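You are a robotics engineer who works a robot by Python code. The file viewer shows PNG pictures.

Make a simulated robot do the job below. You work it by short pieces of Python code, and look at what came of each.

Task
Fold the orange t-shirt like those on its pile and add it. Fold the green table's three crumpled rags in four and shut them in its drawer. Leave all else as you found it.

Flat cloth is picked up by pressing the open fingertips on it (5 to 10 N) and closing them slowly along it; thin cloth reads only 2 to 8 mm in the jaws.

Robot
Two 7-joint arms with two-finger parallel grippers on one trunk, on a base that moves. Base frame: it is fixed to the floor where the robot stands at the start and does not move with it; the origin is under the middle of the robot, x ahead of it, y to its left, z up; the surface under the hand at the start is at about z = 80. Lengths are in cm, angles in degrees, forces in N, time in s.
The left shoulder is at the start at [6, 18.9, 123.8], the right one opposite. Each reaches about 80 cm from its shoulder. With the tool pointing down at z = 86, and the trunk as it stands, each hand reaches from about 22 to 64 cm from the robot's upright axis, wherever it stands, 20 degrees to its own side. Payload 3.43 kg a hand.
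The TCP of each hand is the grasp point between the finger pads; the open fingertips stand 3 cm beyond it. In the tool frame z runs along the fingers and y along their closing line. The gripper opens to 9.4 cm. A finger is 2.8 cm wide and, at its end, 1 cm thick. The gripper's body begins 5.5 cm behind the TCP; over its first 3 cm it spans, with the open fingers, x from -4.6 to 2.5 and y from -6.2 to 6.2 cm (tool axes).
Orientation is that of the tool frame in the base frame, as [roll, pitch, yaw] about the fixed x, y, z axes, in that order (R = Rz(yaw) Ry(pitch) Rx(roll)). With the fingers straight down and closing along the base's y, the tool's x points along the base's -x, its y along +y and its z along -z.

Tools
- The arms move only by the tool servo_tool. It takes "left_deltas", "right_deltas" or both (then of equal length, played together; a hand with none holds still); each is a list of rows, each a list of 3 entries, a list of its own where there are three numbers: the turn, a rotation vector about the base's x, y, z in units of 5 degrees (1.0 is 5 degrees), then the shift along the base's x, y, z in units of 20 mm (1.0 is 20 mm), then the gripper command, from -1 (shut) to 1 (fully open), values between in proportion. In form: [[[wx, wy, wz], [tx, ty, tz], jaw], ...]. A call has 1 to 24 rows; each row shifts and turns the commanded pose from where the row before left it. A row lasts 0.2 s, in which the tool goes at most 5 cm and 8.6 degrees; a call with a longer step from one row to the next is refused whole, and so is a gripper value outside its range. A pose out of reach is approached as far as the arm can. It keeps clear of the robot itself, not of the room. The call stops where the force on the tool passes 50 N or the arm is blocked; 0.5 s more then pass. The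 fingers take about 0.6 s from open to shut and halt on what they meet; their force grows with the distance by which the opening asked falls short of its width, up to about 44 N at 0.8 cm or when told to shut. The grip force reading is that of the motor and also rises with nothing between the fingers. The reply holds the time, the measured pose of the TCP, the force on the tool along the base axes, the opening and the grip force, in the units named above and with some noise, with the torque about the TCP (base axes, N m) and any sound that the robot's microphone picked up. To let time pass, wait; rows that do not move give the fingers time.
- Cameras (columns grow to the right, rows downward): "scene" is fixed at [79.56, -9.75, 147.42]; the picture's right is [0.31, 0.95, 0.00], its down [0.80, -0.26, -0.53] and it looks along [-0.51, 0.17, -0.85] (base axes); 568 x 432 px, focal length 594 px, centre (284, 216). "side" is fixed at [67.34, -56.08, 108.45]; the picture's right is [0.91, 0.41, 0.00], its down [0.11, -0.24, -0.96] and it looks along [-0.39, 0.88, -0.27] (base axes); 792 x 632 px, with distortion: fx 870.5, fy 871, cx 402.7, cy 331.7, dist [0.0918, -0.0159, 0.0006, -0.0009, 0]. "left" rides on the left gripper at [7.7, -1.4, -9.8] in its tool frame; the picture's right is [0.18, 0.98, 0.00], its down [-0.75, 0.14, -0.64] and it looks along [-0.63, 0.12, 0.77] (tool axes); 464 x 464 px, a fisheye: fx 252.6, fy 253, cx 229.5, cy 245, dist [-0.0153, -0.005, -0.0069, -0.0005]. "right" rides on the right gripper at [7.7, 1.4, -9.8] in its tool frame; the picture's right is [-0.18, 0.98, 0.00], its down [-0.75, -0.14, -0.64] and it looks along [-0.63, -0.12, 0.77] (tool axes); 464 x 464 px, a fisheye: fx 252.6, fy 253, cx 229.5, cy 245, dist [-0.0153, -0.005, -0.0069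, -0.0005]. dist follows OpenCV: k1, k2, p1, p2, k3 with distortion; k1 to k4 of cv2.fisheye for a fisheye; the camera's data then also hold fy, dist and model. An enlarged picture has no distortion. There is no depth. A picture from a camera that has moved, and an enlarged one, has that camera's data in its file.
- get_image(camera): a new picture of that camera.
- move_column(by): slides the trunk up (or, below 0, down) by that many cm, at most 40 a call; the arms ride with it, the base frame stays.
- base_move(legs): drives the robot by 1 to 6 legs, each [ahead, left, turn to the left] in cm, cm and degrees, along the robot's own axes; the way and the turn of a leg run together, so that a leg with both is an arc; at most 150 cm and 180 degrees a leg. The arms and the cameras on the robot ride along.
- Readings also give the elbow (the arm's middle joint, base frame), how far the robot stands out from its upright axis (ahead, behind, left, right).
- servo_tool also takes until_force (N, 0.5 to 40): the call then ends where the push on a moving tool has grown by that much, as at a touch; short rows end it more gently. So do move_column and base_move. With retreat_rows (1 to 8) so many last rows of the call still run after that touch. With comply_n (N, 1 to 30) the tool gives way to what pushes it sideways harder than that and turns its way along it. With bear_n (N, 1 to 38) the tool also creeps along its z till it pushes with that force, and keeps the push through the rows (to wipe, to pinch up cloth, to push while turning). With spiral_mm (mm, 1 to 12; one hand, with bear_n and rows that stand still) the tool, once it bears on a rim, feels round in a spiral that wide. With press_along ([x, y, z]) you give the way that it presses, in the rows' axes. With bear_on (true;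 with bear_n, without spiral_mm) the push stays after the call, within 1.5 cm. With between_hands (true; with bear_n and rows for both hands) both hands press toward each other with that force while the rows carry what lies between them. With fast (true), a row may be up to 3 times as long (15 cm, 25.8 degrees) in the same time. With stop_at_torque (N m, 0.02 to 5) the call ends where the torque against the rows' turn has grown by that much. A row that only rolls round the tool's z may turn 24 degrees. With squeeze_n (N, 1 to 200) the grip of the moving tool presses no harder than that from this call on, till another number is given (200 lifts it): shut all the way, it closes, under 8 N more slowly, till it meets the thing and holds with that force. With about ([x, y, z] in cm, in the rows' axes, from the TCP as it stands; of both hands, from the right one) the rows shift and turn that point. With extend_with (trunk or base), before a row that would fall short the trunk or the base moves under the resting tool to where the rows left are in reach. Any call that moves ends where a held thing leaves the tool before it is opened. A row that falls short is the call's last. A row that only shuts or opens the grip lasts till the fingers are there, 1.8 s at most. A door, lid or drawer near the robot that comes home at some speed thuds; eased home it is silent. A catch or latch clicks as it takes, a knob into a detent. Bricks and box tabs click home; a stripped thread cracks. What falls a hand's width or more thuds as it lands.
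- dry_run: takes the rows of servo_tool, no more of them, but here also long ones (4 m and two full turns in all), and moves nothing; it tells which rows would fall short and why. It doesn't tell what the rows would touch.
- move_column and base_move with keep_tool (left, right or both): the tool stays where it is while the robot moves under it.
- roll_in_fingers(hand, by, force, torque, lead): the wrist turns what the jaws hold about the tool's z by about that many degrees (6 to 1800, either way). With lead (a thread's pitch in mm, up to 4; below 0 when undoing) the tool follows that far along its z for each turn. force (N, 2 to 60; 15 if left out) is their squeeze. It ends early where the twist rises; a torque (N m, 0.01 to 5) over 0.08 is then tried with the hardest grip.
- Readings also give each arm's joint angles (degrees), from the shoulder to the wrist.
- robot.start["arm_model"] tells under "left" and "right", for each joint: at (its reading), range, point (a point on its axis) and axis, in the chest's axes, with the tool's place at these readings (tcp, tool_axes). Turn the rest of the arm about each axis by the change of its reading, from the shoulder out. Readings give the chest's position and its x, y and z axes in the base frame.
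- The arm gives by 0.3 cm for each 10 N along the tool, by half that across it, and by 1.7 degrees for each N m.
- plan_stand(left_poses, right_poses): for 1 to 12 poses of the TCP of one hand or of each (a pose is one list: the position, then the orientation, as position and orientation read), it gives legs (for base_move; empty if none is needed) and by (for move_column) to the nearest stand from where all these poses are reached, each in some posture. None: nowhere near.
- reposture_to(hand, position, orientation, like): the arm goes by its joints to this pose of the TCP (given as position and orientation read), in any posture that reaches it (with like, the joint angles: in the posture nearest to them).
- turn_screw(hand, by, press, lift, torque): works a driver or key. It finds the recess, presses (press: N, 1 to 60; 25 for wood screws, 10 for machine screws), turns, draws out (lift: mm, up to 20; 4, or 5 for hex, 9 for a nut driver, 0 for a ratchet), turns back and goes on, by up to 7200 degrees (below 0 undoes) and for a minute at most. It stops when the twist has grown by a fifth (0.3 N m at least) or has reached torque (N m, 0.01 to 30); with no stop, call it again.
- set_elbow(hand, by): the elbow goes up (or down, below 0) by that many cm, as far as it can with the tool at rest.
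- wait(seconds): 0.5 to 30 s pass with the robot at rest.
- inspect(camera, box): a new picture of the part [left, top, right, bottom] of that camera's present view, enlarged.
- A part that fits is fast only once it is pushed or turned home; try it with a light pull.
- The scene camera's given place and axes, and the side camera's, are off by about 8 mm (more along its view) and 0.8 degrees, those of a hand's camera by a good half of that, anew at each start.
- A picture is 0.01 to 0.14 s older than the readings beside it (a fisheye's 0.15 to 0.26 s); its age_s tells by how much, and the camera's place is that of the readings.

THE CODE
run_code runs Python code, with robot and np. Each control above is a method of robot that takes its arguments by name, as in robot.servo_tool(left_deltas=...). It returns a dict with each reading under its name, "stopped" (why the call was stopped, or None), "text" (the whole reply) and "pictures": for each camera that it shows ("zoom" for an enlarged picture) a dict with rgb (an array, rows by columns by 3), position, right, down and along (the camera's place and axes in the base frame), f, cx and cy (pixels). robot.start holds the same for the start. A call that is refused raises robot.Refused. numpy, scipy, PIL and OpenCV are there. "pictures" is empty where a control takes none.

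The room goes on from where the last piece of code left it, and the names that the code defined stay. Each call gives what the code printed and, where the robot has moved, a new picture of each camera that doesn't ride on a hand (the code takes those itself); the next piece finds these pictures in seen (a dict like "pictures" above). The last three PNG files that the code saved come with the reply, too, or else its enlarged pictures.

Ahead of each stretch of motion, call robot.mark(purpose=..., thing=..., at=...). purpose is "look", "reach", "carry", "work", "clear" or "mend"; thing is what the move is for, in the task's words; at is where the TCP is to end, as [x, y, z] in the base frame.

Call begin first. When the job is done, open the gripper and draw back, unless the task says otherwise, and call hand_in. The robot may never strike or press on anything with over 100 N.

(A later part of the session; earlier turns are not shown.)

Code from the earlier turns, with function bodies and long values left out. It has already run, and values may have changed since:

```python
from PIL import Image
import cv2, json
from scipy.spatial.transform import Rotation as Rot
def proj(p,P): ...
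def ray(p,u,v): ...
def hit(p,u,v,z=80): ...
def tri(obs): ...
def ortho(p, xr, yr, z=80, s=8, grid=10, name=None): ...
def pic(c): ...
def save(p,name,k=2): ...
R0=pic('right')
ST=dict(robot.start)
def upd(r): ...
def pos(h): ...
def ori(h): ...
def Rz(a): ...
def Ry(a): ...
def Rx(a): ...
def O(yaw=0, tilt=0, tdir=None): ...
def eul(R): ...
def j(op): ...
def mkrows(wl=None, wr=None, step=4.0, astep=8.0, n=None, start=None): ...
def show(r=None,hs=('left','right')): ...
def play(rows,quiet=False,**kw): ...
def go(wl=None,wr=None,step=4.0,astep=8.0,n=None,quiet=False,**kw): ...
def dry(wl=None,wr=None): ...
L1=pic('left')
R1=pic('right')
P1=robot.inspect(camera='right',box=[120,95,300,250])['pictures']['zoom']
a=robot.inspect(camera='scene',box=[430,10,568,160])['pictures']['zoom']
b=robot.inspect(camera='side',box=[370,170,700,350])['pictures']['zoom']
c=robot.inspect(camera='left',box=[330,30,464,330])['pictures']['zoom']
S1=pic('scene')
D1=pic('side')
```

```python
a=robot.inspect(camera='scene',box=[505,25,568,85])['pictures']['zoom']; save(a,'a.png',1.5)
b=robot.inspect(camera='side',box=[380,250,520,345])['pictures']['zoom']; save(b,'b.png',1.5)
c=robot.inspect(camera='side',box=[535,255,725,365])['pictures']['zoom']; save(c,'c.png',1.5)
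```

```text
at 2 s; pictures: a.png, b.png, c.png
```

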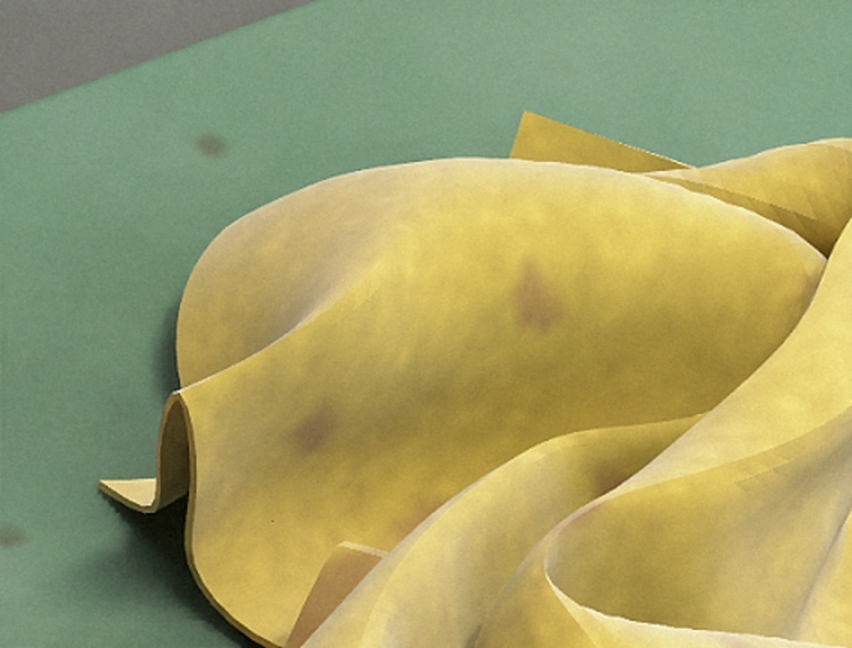

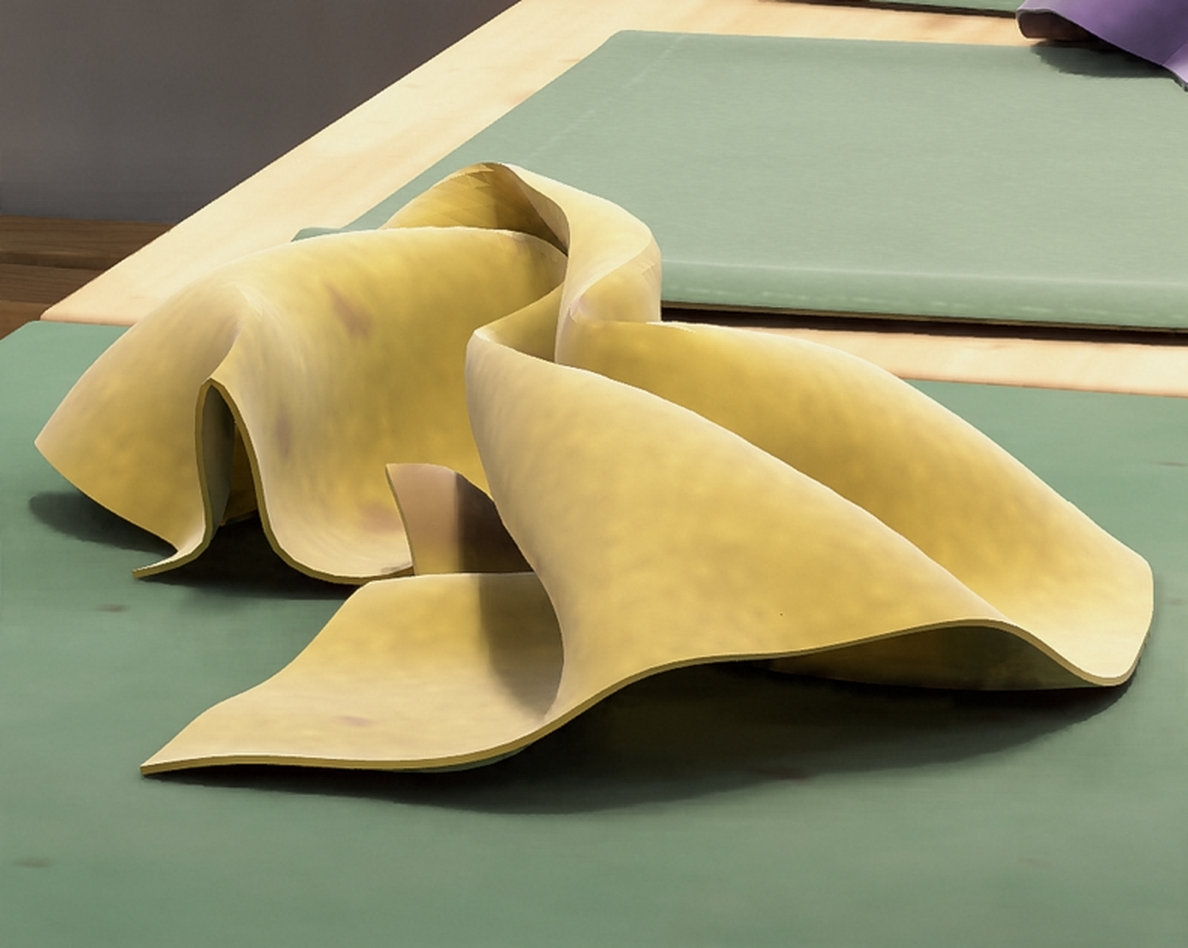

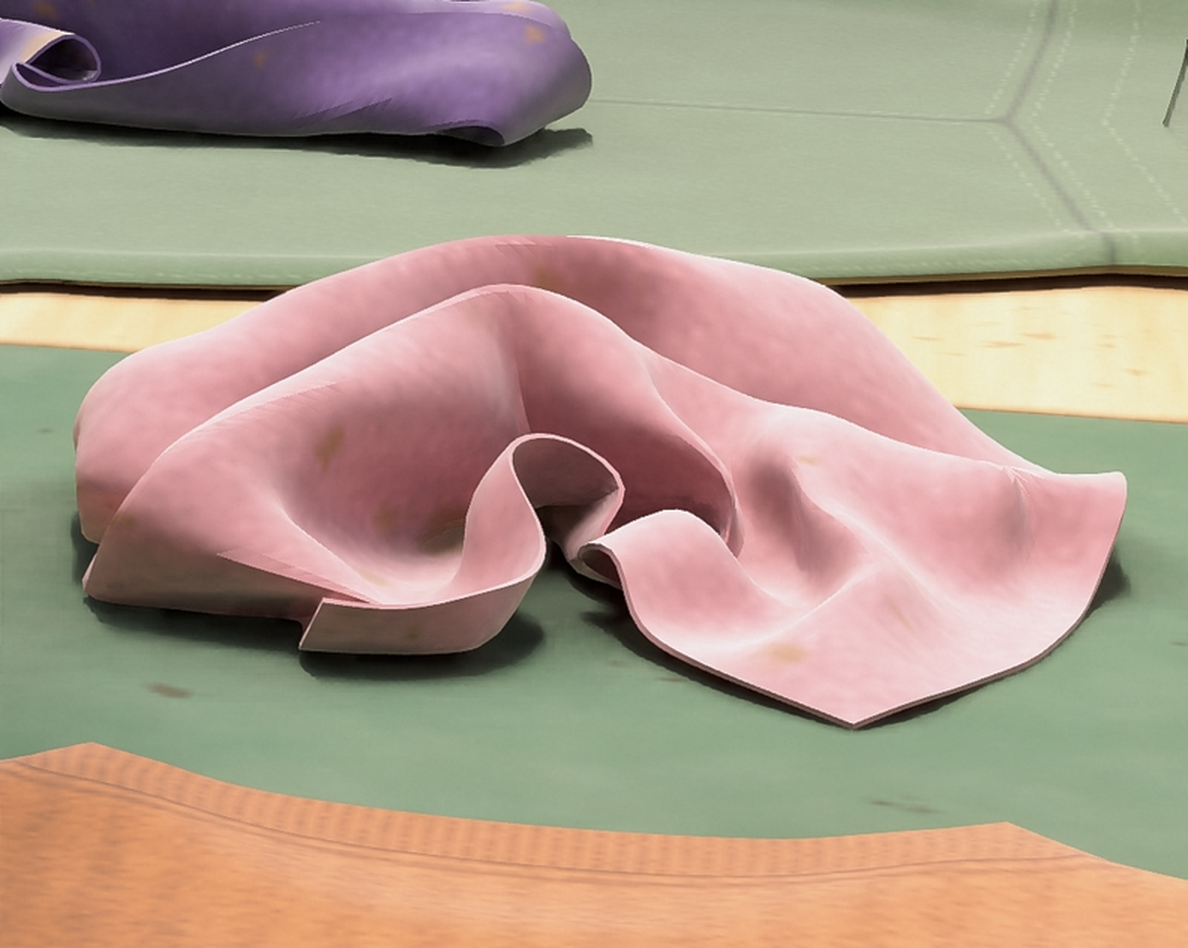

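```python
def plane_line(p,a,b):
    o=np.array(p['position']); w1=ray(p,*a); w2=ray(p,*b)
    return o,w1,w2
for nm,p,pts in [('scene col L outer',S1,[(106,0),(152,153)]),('scene L inner',S1,[(122,0),(162,150)]),('scene black L',S1,[(140,0),(178,144)]),('scene black R',S1,[(215,0),(228,125)]),('scene R',S1,[(233,0),(245,118)]),('scene R outer',S1,[(247,0),(253,115)]),('side',D1,[(1,335),(19,515)])]:
    o=np.array(p['position'])
    for q in pts:
        w=ray(p,*q); print(nm,[np.round(o+w*(x-o[0])/w[0],1).tolist() for x in(10,5,0,-5)])
print('chest');
for q in [(205,105),(203,40),(100,117),(0,120)]:
    w=ray(D1,*q);o=np.array(D1['position']); print([np.round(o+w*(y-o[1])/w[1],1).tolist() for y in(-15,0,15,25)])
z=robot.inspect(camera='side',box=[0,0,300,240])['pictures']['zoom']; save(z,'a.png',1.2)
ortho(R0,(-30,60),(-70,50),z=22,s=8,name='b.png')
```

```text
scene col L outer [[10.0, -11.6, 96.8], [5.0, -11.7, 93.2], [0.0, -11.9, 89.5], [-5.0, -12.0, 85.9]]
scene col L outer [[10.0, -11.6, 64.7], [5.0, -11.7, 58.7], [0.0, -11.9, 52.8], [-5.0, -12.0, 46.8]]
scene L inner [[10.0, -9.6, 96.3], [5.0, -9.6, 92.6], [0.0, -9.6, 89.0], [-5.0, -9.6, 85.3]]
scene L inner [[10.0, -9.8, 64.8], [5.0, -9.8, 58.9], [0.0, -9.8, 52.9], [-5.0, -9.8, 47.0]]
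scene black L [[10.0, -7.3, 95.8], [5.0, -7.1, 92.0], [0.0, -6.9, 88.3], [-5.0, -6.8, 84.6]]
scene black L [[10.0, -6.8, 65.3], [5.0, -6.6, 59.4], [0.0, -6.4, 53.5], [-5.0, -6.2, 47.6]]
scene black R [[10.0, 2.8, 93.3], [5.0, 3.7, 89.5], [0.0, 4.6, 85.6], [-5.0, 5.5, 81.7]]
scene black R [[10.0, 2.5, 67.1], [5.0, 3.4, 61.3], [0.0, 4.3, 55.5], [-5.0, 5.2, 49.7]]
scene R [[10.0, 5.4, 92.7], [5.0, 6.5, 88.8], [0.0, 7.5, 84.9], [-5.0, 8.6, 80.9]]
scene R [[10.0, 5.7, 67.8], [5.0, 6.8, 62.1], [0.0, 7.9, 56.4], [-5.0, 9.0, 50.6]]
scene R outer [[10.0, 7.4, 92.2], [5.0, 8.6, 88.3], [0.0, 9.9, 84.3], [-5.0, 11.1, 80.3]]
scene R outer [[10.0, 7.2, 68.1], [5.0, 8.4, 62.4], [0.0, 9.6, 56.7], [-5.0, 10.8, 51.0]]
side [[10.0, -6.8, 89.4], [5.0, -2.5, 87.7], [0.0, 1.8, 86.1], [-5.0, 6.1, 84.4]]
side [[10.0, -7.2, 73.7], [5.0, -2.9, 70.7], [0.0, 1.4, 67.7], [-5.0, 5.6, 64.7]]
chest
[[37.0, -15.0, 107.6], [25.9, -0.0, 107.4], [14.9, 15.0, 107.1], [7.5, 25.0, 106.9]]
[[37.2, -15.0, 111.0], [26.2, 0.0, 111.9], [15.2, 15.0, 112.8], [7.8, 25.0, 113.4]]
[[29.6, -15.0, 106.9], [15.9, -0.0, 106.3], [2.1, 15.0, 105.7], [-7.1, 25.0, 105.3]]
[[21.9, -15.0, 106.5], [5.3, 0.0, 105.8], [-11.3, 15.0, 105.1], [-22.4, 25.0, 104.6]]
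at 2 s; pictures: a.png, b.png
```

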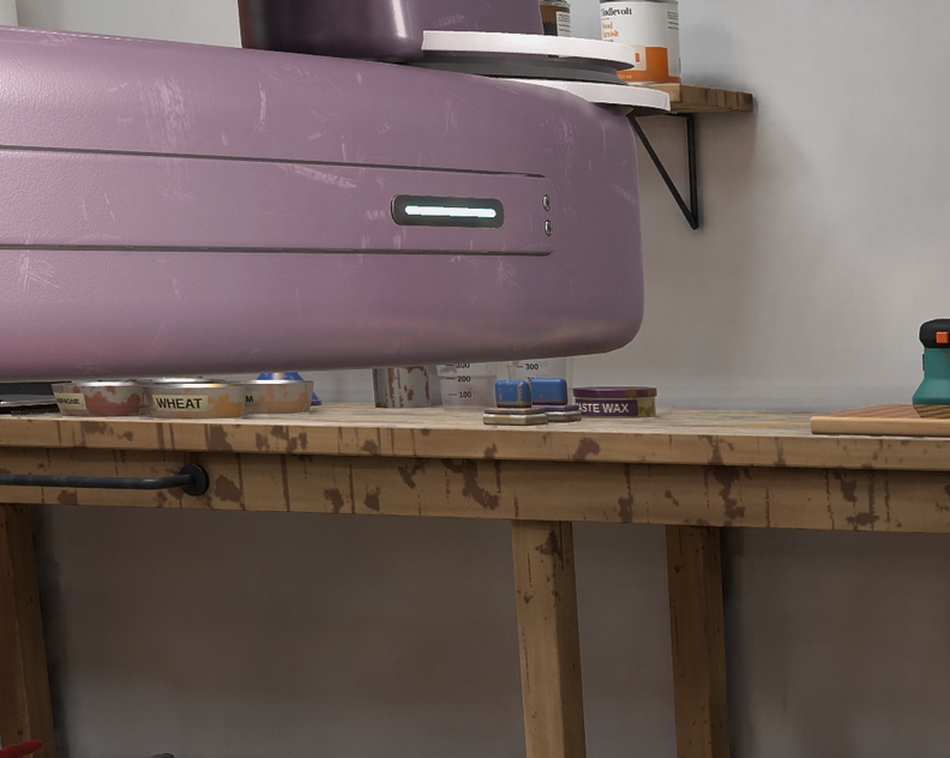

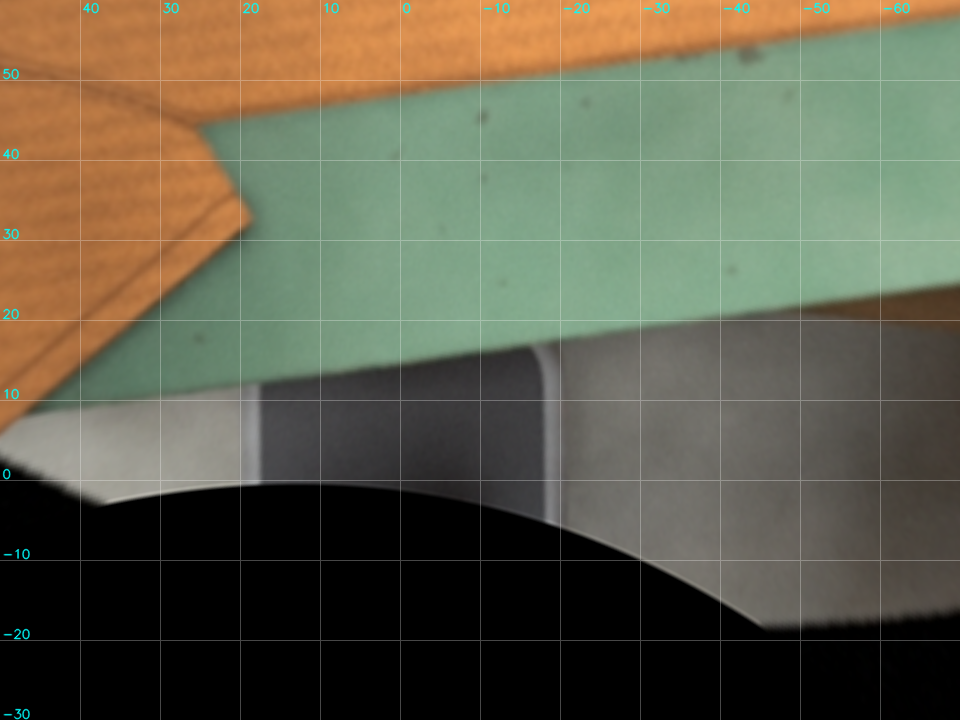

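```python
for tgt,yw,t in [([-8,55,98],-50,15),([-8,55,98],-40,20),([-3,58,98],-55,15),([-10,50,98],-35,15)]:
    print(tgt,yw,t); dry([([25,52,115],O(-15,20)),(tgt,O(yw,t))])
```

```text
[-8, 55, 98] -50 15
every row is in reach
[-8, 55, 98] -40 20
every row is in reach
[-3, 58, 98] -55 15
every row is in reach
[-10, 50, 98] -35 15
every row is in reach
at 2 s; pictures: scene, side
```

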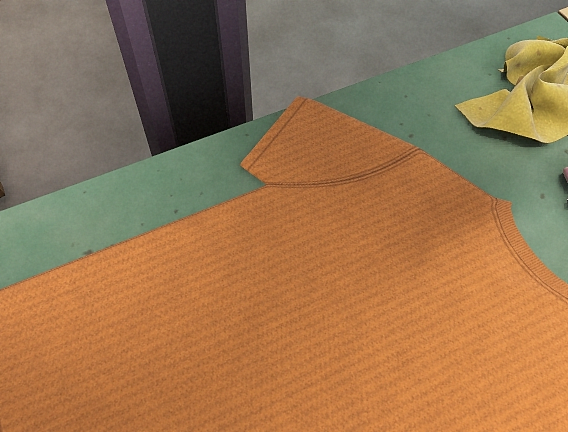

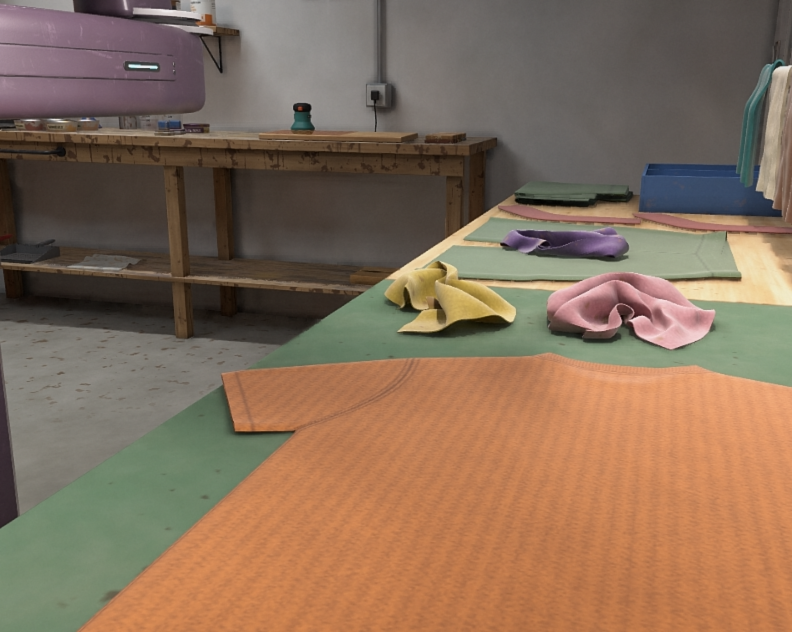

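```python
robot.mark(purpose='look',thing="the green table's drawer and the room under the table",at=[-10,53,96])
go([([25,52,115],O(-15,20)),([-10,53,96],O(-38,18))],step=4.8)
L2=pic('left'); 
Image.fromarray(L2['rgb'][::-1,::-1]).resize((1160,1160),Image.LANCZOS).save('a.png')
print(ST['left_joint angles'])
```

```text
left [-10.1  53.   96.1] [180.  18. 142.] F [-0.3, 0.2, 0.0] op 9.4 g 0.1
stopped: None | t 6.5 base [0.12, 0.02, 0.2] chest z 123.76
[119.1, 41.1, 31.3, 77.1, 9.4, 47.3, -164.7]
at 6 s; pictures: scene, side, a.png
```

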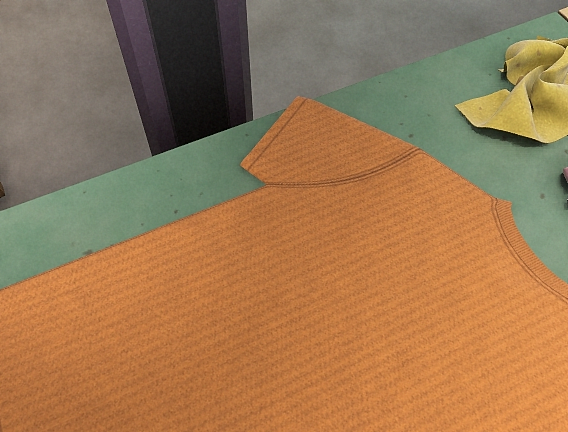

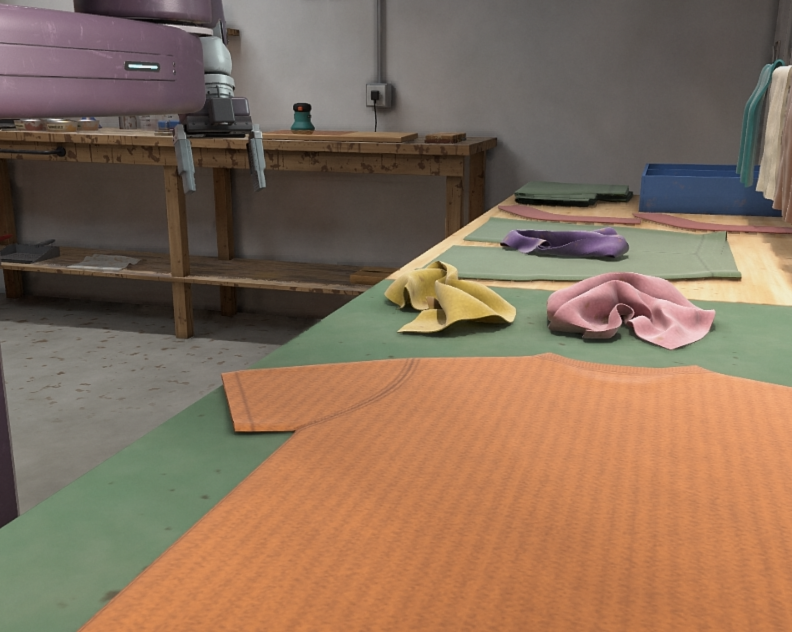

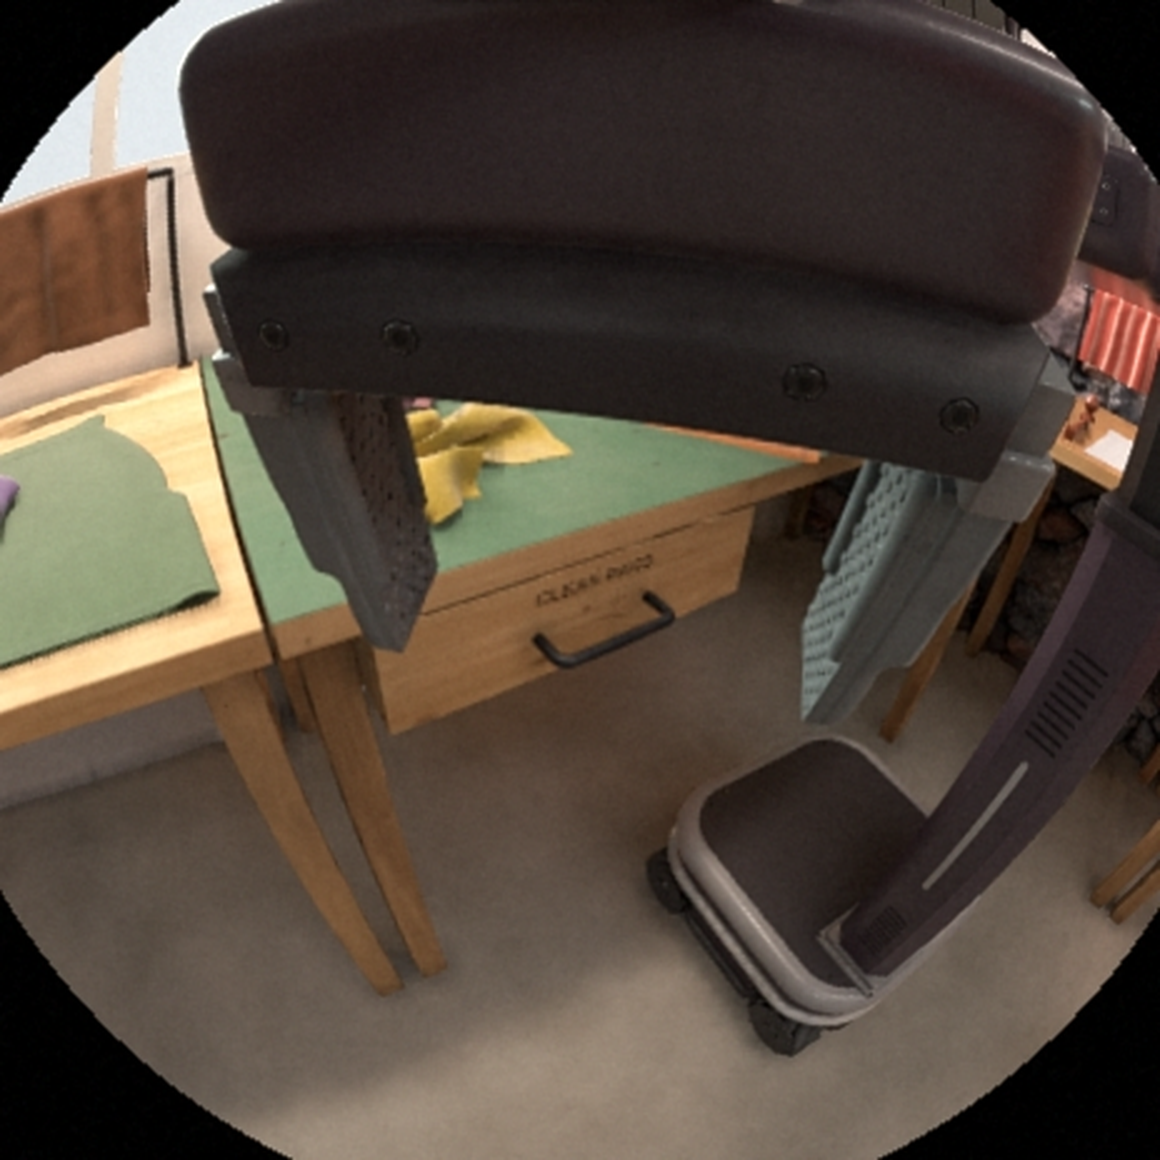

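```python
def flip(p,name,k=2):
    h,w=p['rgb'].shape[:2]; Image.fromarray(p['rgb'][::-1,::-1]).resize((int(w*k),int(h*k)),Image.LANCZOS).save(name)
Z2=robot.inspect(camera='left',box=[150,160,330,290])['pictures']['zoom']; flip(Z2,'a.png')
Z3=robot.inspect(camera='left',box=[0,80,180,330])['pictures']['zoom']; flip(Z3,'b.png')
Z4=robot.inspect(camera='left',box=[300,150,464,400])['pictures']['zoom']; flip(Z4,'c.png')
def f2(u,v): return (463.5-u/2.5+0.0,463.5-v/2.5)
for nm,q,z in [('leg side table',(888,742),0),('leg2',(972,657),0),('green leg',(432,975),0),('wood leg',(390,995),0),('leg behind',(1100,905),0),('corner green',(274,626),80),('edge',(600,524),80),('edge2',(790,468),80),('leg far',(795,540),0)]:
    print(nm,np.round(hit(L2,*f2(*q),z),1))
```

```text
leg side table [ 19.6 -48.    0. ]
leg2 [ 25.6 -97.5   0. ]
green leg [18.1 59.8  0. ]
wood leg [16.8 67.7  0. ]
leg behind [-49.4 -58.    0. ]
corner green [11.7 61.1 80. ]
edge [14.4 37.7 80. ]
edge2 [16.6 16.1 80. ]
leg far [ 97.  -89.5   0. ]
at 6 s; pictures: a.png, b.png, c.png
```

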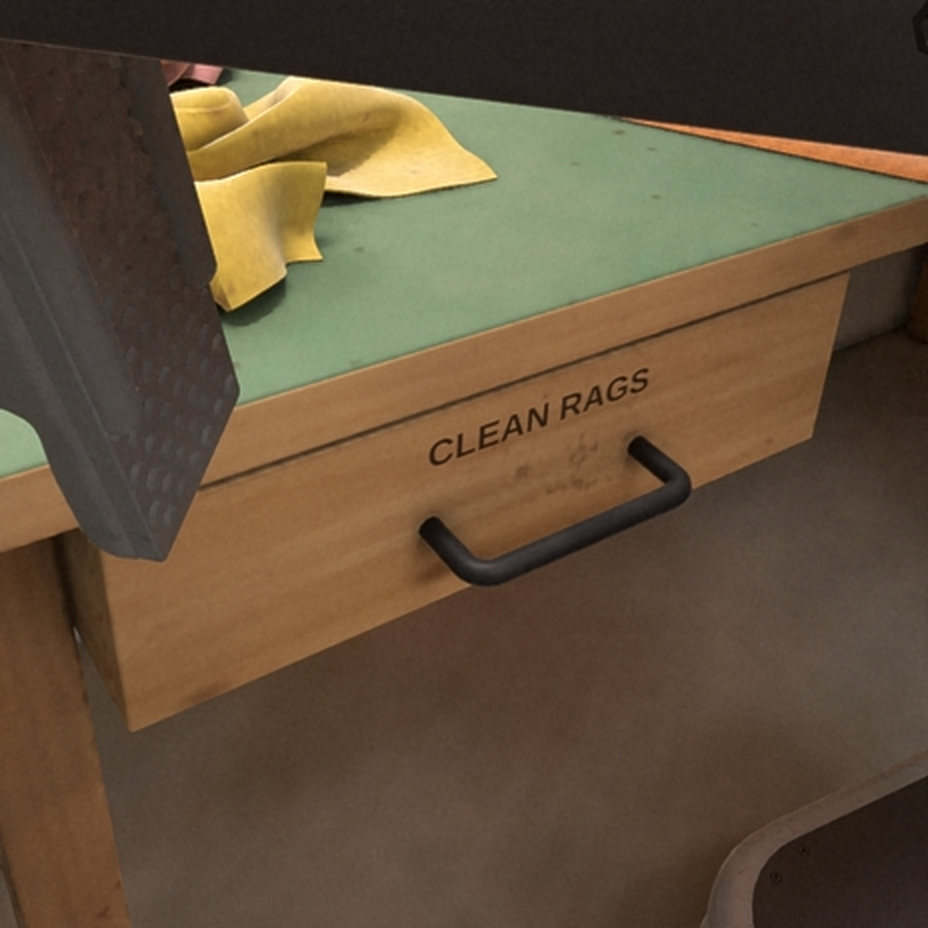

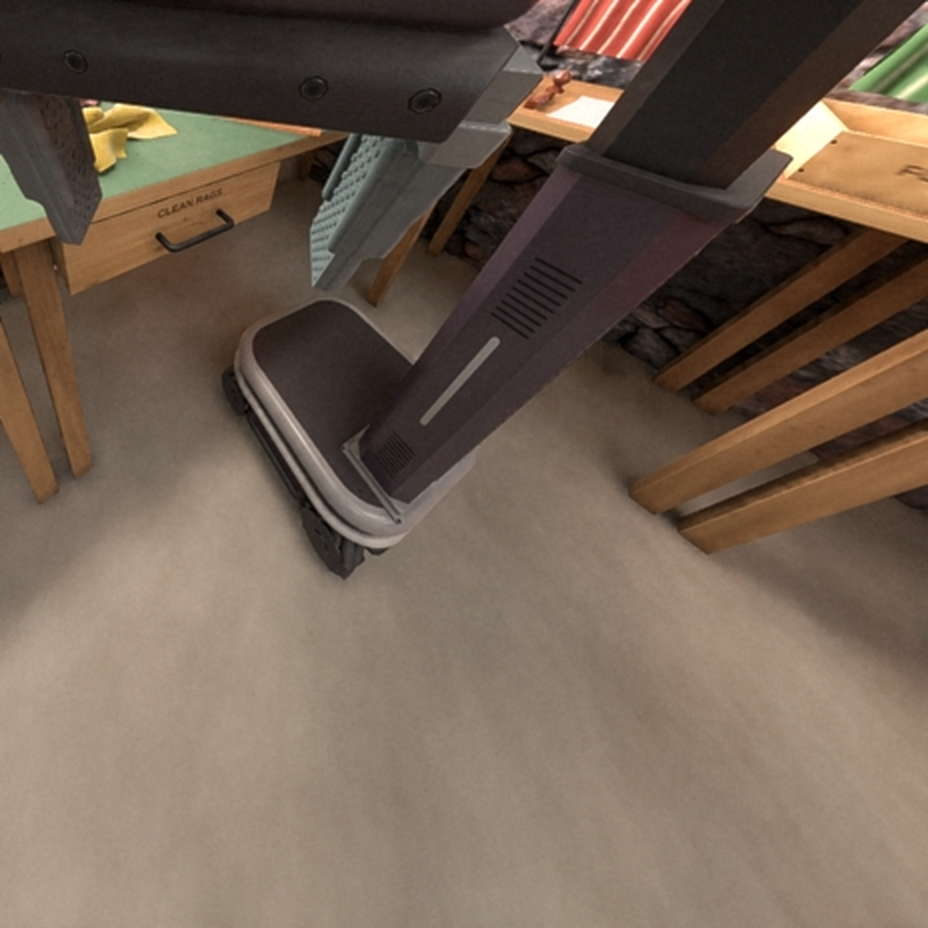

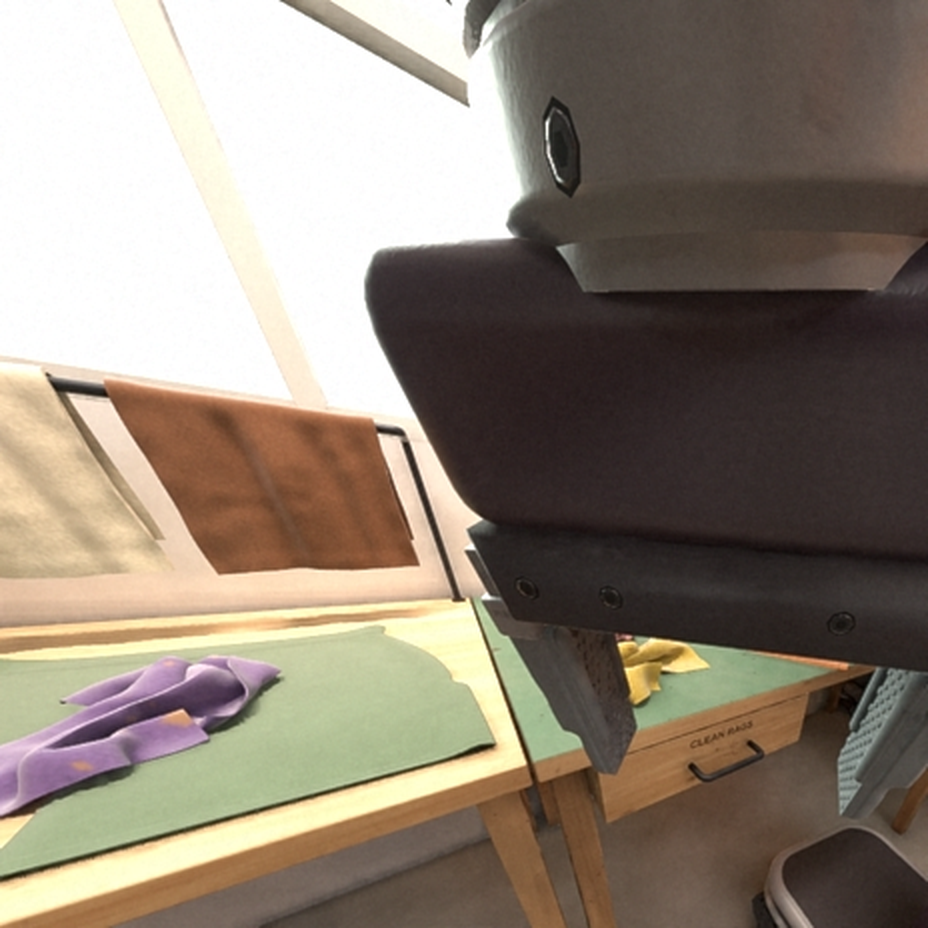

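```python
TH=7.5
cT,sT=np.cos(np.radians(TH)),np.sin(np.radians(TH))
MT=np.array([[cT,-sT,0],[sT,cT,0],[0,0,1]])
def T(u,v,z): return MT@np.array([u,v,z],float)
def Ti(p): return MT.T@np.asarray(p,float)
def OT(yaw=0,tilt=0,tdir=None): return O(yaw+TH,tilt,None if tdir is None else tdir+TH)
def tp(p):
    q=dict(p)
    for k in('position','right','down','along'): q[k]=Ti(p[k])
    return q
def ot(p,ur,vr,z=80,s=8,grid=10,name=None): return ortho(tp(p),ur,vr,z,s,grid,name)
ims=[ot(p,(10,105),(-55,45),s=7) for p in(R0,L1,R1,S1)]
Image.fromarray(np.vstack([np.hstack(ims[:2]),np.hstack(ims[2:])])).save('a.png')
ims=[ot(P1,(45,100),(-100,-40),z=z,s=11,grid=5) for z in(80,83)]
Image.fromarray(np.hstack(ims)).save('b.png')
```

```text
at 6 s; pictures: a.png, b.png
```

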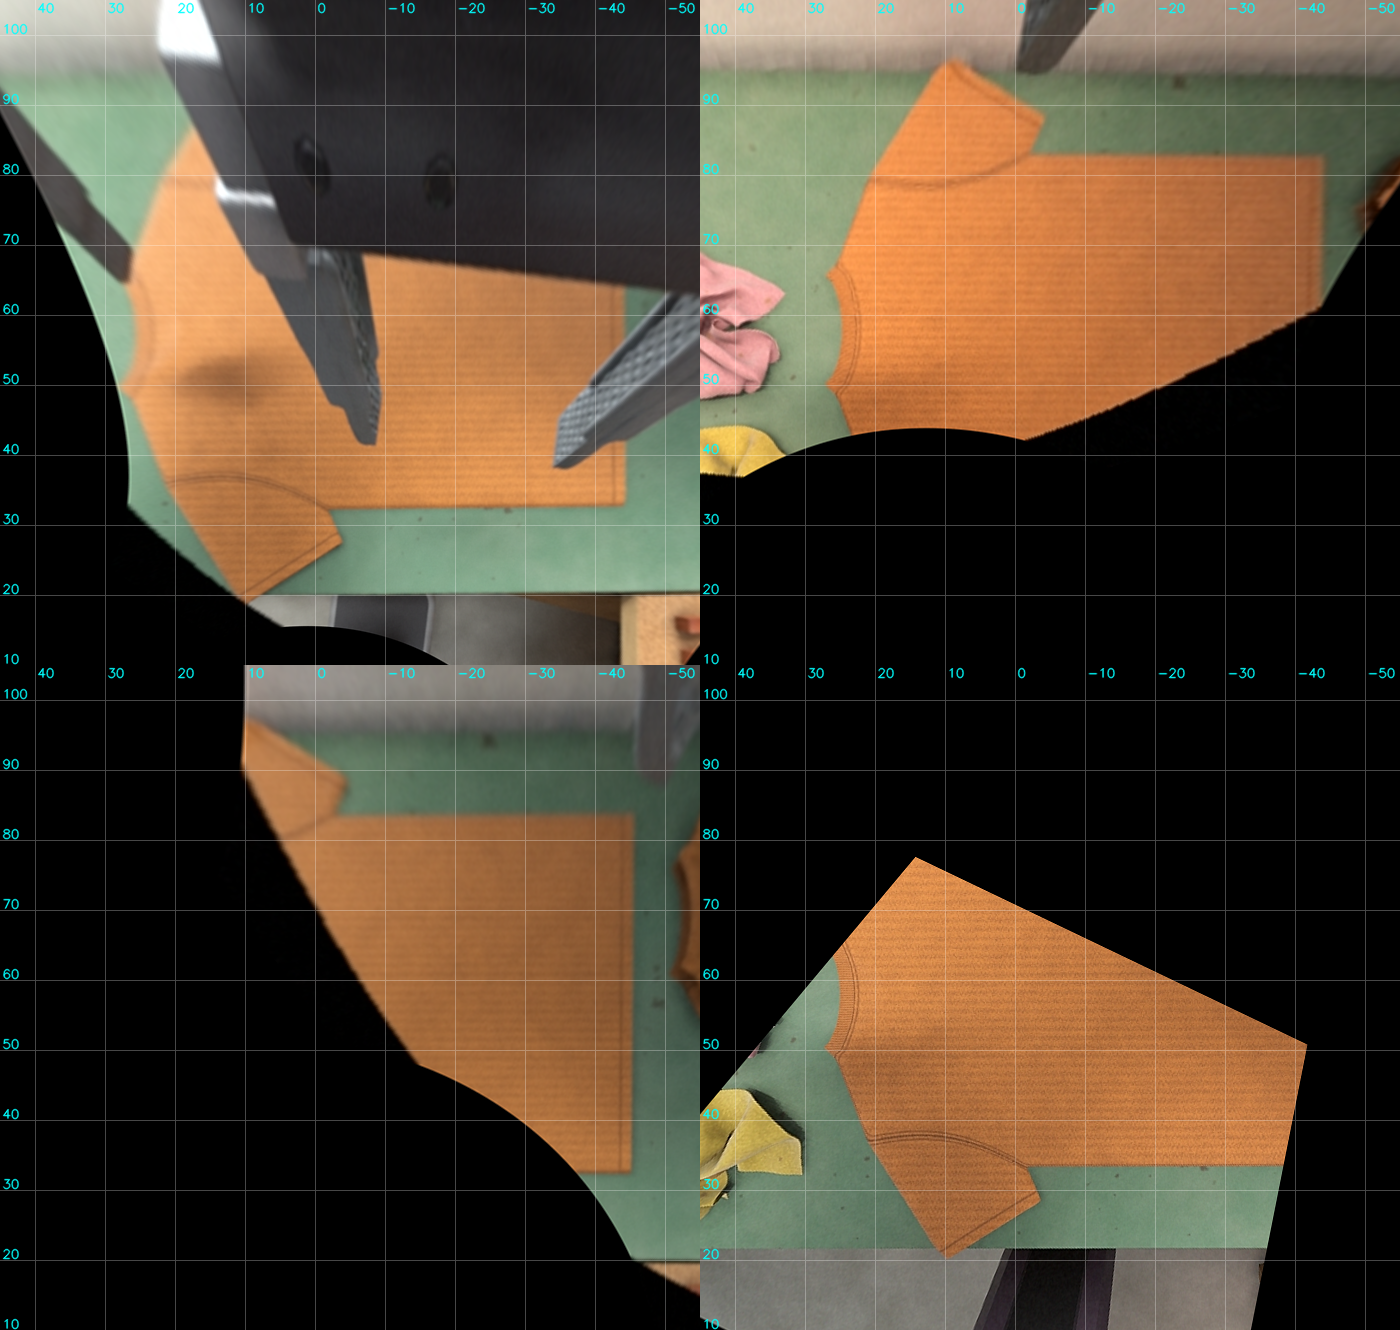

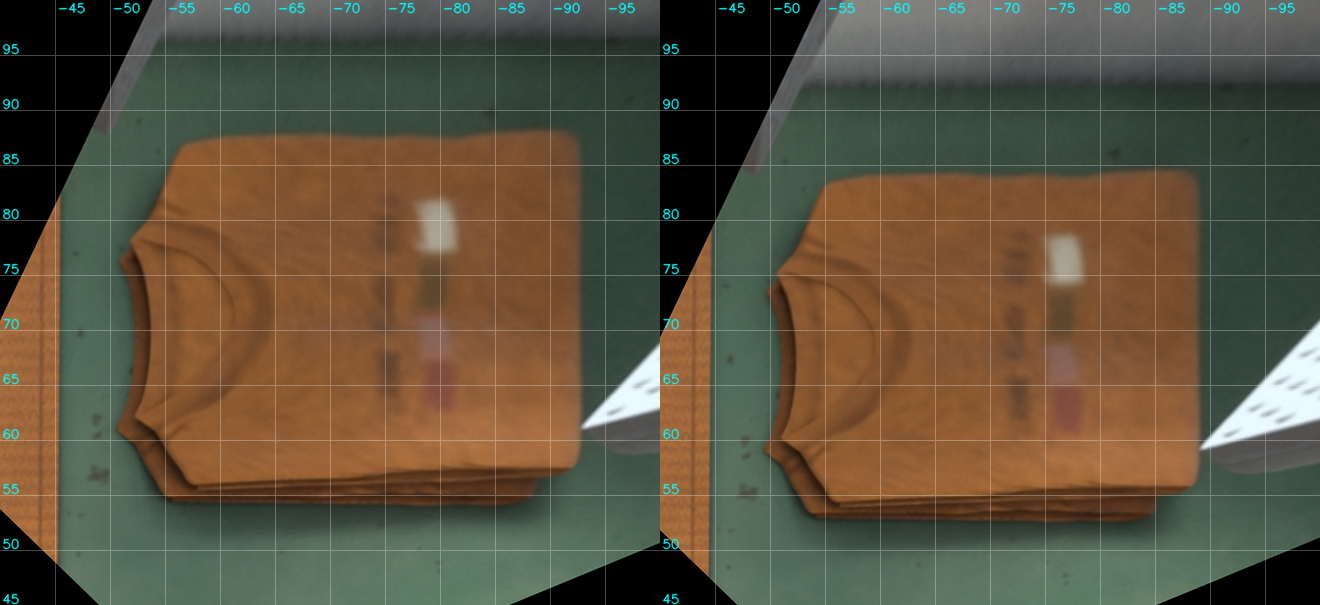

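```python
from scipy.optimize import least_squares
AM=robot.start['arm_model']
def fk(h,q):
    m=AM[h]; p=np.array(m['tcp'],float); R=np.array(m['tool_axes'],float).T
    for i in range(6,-1,-1):
        Q=Rot.from_rotvec(np.array(m['axis'][i])*np.radians(q[i]-m['at'][i])).as_matrix(); c=np.array(m['point'][i])
        p=c+Q@(p-c); R=Q@R
    return p,R
def ik(h,P,R,stand,q0=None):
    # P,R in base frame; stand=(u,v,heading rel. to table,chest z)
    C=T(stand[0],stand[1],stand[3]); Rc=Rz(stand[2]+TH).as_matrix()
    Pl=Rc.T@(np.asarray(P)-C); Rl=Rc.T@R.as_matrix(); m=AM[h]; lo,hi=np.array(m['range']).T
    def res(q):
        p,Rm=fk(h,q); return np.r_[p-Pl,20*Rot.from_matrix(Rm@Rl.T).as_rotvec()]
    s=least_squares(res,np.clip(m['at'] if q0 is None else q0,lo+3,hi-3),bounds=(lo+2,hi-2),x_scale=30,max_nfev=60)
    return round(float(np.linalg.norm(s.fun)),1),np.round(s.x)
print(fk('left',ST['left_joint angles'])[0]+ST['chest position'],pos('left'))
for st in[(23,-17,0,123.7),(23,-17,0,112),(23,-17,0,106),(22,-14,-6,108)]:
    print(st,ik('left',T(87,5,83),OT(-90),st),ik('right',T(80.5,-42.3,83),OT(90),st))
dry([(T(20,35,100),OT(-70,5)),(T(25,6,92),OT(-90)),(T(25,6,83),OT(-90)),(T(44,6,99),OT(-90)),(T(60,6,84.5),OT(-90,20,180))],
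    [(T(38,-42,105),OT(30,10)),(T(35.5,-42.3,92),OT(90)),(T(35.5,-42.3,83),OT(90)),(T(44,-42.3,89),OT(90)),(T(50,-42.3,84.5),OT(90,20,180))])
```

```text
[-10.34662363  53.03062197  96.19339724] [-10.12  53.03  96.07]
(23, -17, 0, 123.7) (1.9, array([  3., 105., -12.,  30.,   0.,  53., -93.])) (0.0, array([  7.,  84.,   8.,  47.,  -0.,  42., -97.]))
(23, -17, 0, 112) (1.4, array([  3.,  84., -12.,  52.,   0.,  53., -93.])) (0.0, array([  7.,  70.,  -4.,  70.,  -0.,  44., -97.]))
(23, -17, 0, 106) (1.9, array([  3.,  75., -12.,  60.,   0.,  53., -93.])) (1.0, array([  7.,  64., -12.,  82.,  -0.,  43., -97.]))
(22, -14, -6, 108) (1.2, array([  7.,  77., -12.,  60.,   0.,  53., -91.])) (0.4, array([  3.,  75., -12.,  64.,  -0.,  53., -99.]))
left hand would fall short: row 2, 3, 4, 5 (row 2: the arm would meet the robot's body; short by 18.2 cm and 12.0 degrees; no clear posture reaches the last pose from here; it does with the base 10.0 cm ahead and 0.0 to the left; it does with the tool turned by [4.0, -30.0, 0.0] degrees about the base axes; with extend_with the robot looks for a place from which the rows are in reach)
right hand would fall short: row 5 (row 5: joint 6 at its end (1 is at the shoulder); short by 3.2 cm and 8.0 degrees; no clear posture reaches the last pose from here; it does with the base 10.0 cm ahead and 0.0 to the left; it does with the tool turned by [4.0, -30.0, 0.0] degrees about the base axes; with extend_with the robot looks for a place from which the rows are in reach)
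at 6 s; pictures: scene, side
```

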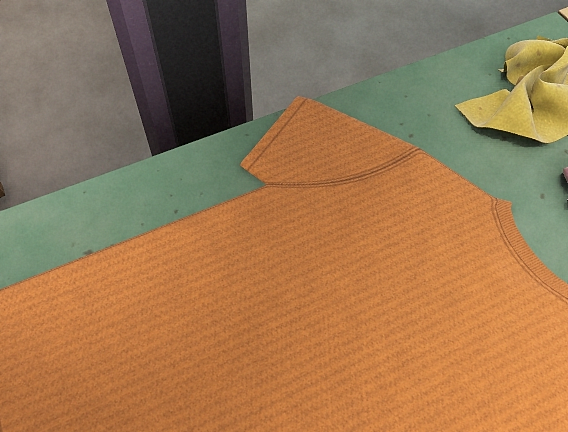

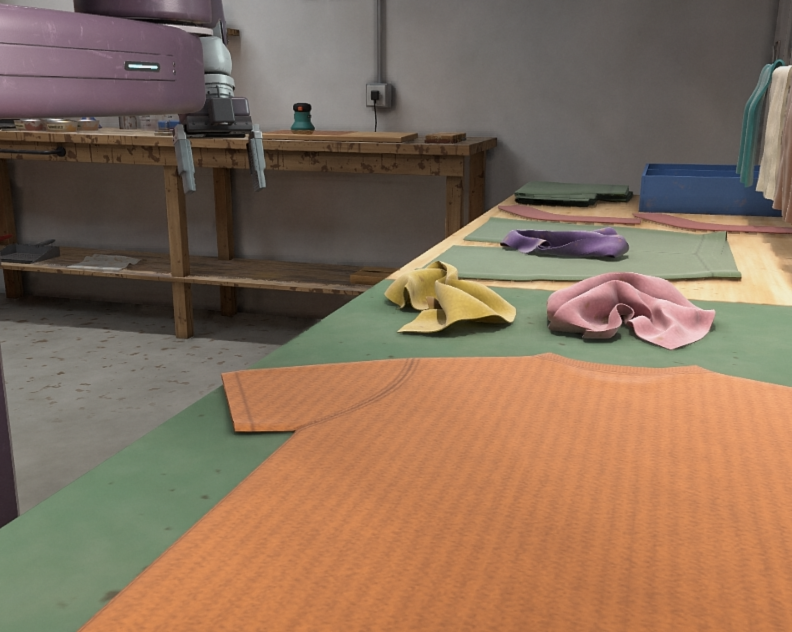

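```python
for w in [
 [(T(22,48,100),OT(-60,5)),(T(36,22,95),OT(-85)),(T(27,6,88),OT(-90)),(T(25,6,83),OT(-90)),(T(44,6,99),OT(-90)),(T(60,6,84.5),OT(-90))],
 [(T(22,48,100),OT(-60,5)),(T(36,22,95),OT(-85)),(T(30,8,88),OT(-90)),(T(28,8,83),OT(-90))],
 [(T(22,48,100),OT(-30,5)),(T(36,22,95),OT(0)),(T(27,6,88),OT(0)),(T(25,6,83),OT(0))],
 [(T(22,48,100),OT(0,5)),(T(36,22,95),OT(60)),(T(27,6,88),OT(90)),(T(25,6,83),OT(90))],
 ]:
    dry(w)
print(ik('left',T(25,6,83),OT(-90),(0,0,-7.3,123.7)),ik('left',T(25,6,92),OT(-90),(0,0,-7.3,123.7)))
```

```text
every row is in reach
every row is in reach
every row is in reach
every row is in reach
(0.0, array([-28.,  49.,  45., 109.,  -0., -22., -54.])) (0.0, array([-28.,  40.,  26., 133.,  -0., -19., -54.]))
at 6 s; pictures: scene, side
```

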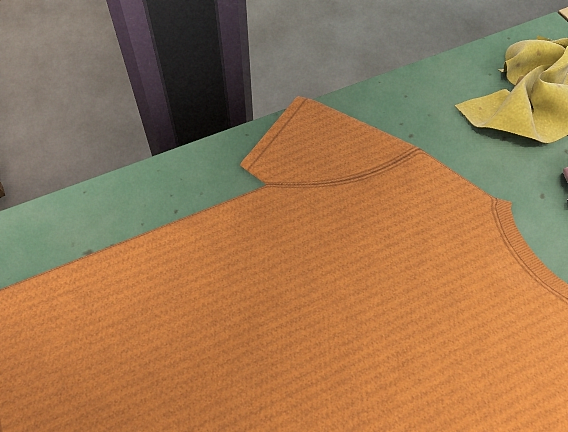

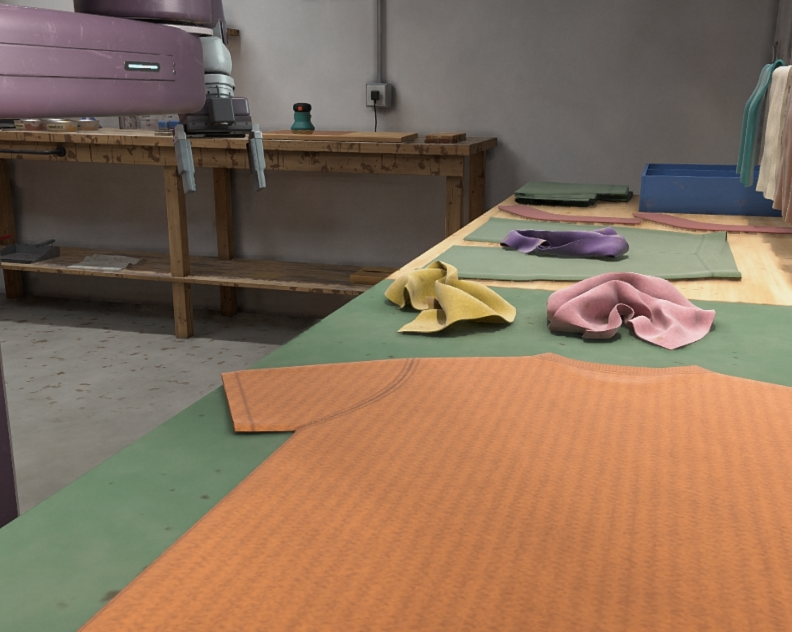

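```python
robot.mark(purpose='reach',thing='orange t-shirt, near sleeve and near hem corner',at=T(25,6,87).tolist())
go([(T(22,48,100),OT(-60,5),j(8)),(T(36,22,95),OT(-85),j(5.5)),(T(25.5,6,87),OT(-90),j(3.8))],
   [(T(38,-41,108),OT(25,12),j(8)),(T(36,-42,95),OT(70,3),j(5.5)),(T(35.6,-42.2,87),OT(90),j(3.8))],step=4.6)
def tt(h): return Ti(pos(h))
def fingers(im,h,ur,vr,s,op=None,col=(255,0,255),at=None):
    R=ori(h) if at is None else at[1]; P=pos(h) if at is None else at[0]
    op=ST[h+'_opening'] if op is None else op
    for sg in(-1,1):
        c=[Ti(P+R.apply([x,sg*y,3])) for x,y in((-1.4,op/2),(1.4,op/2),(1.4,op/2+1),(-1.4,op/2+1))]
        cv2.polylines(im,[np.array([[(vr[1]-q[1])*s,(ur[1]-q[0])*s] for q in c]).round().astype('i4')],True,col,1,cv2.LINE_AA)
def local(name='a.png',z=80,w=13,s=24,hs=('left','right')):
    ims=[]
    for h in hs:
        p=pic(h); c=tt(h).round(); ur=(c[0]-w,c[0]+w); vr=(c[1]-w,c[1]+w)
        im=ot(p,ur,vr,z=z,s=s,grid=2); fingers(im,h,ur,vr,s); ims.append(im)
    Image.fromarray(np.hstack(ims)).save(name)
local()
```

```text
left [24.6  9.2 87. ] [-180.    0.   97.] F [-0.1, 0.2, -0.2] op 3.81 g 0.0
right [ 40.9 -37.3  87. ] [180.   0. -82.] F [-0.1, -0.2, -0.1] op 3.85 g 0.1
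stopped: None | t 12.5 base [0.12, 0.02, 0.2] chest z 123.85
at 13 s; pictures: scene, side, a.png
```

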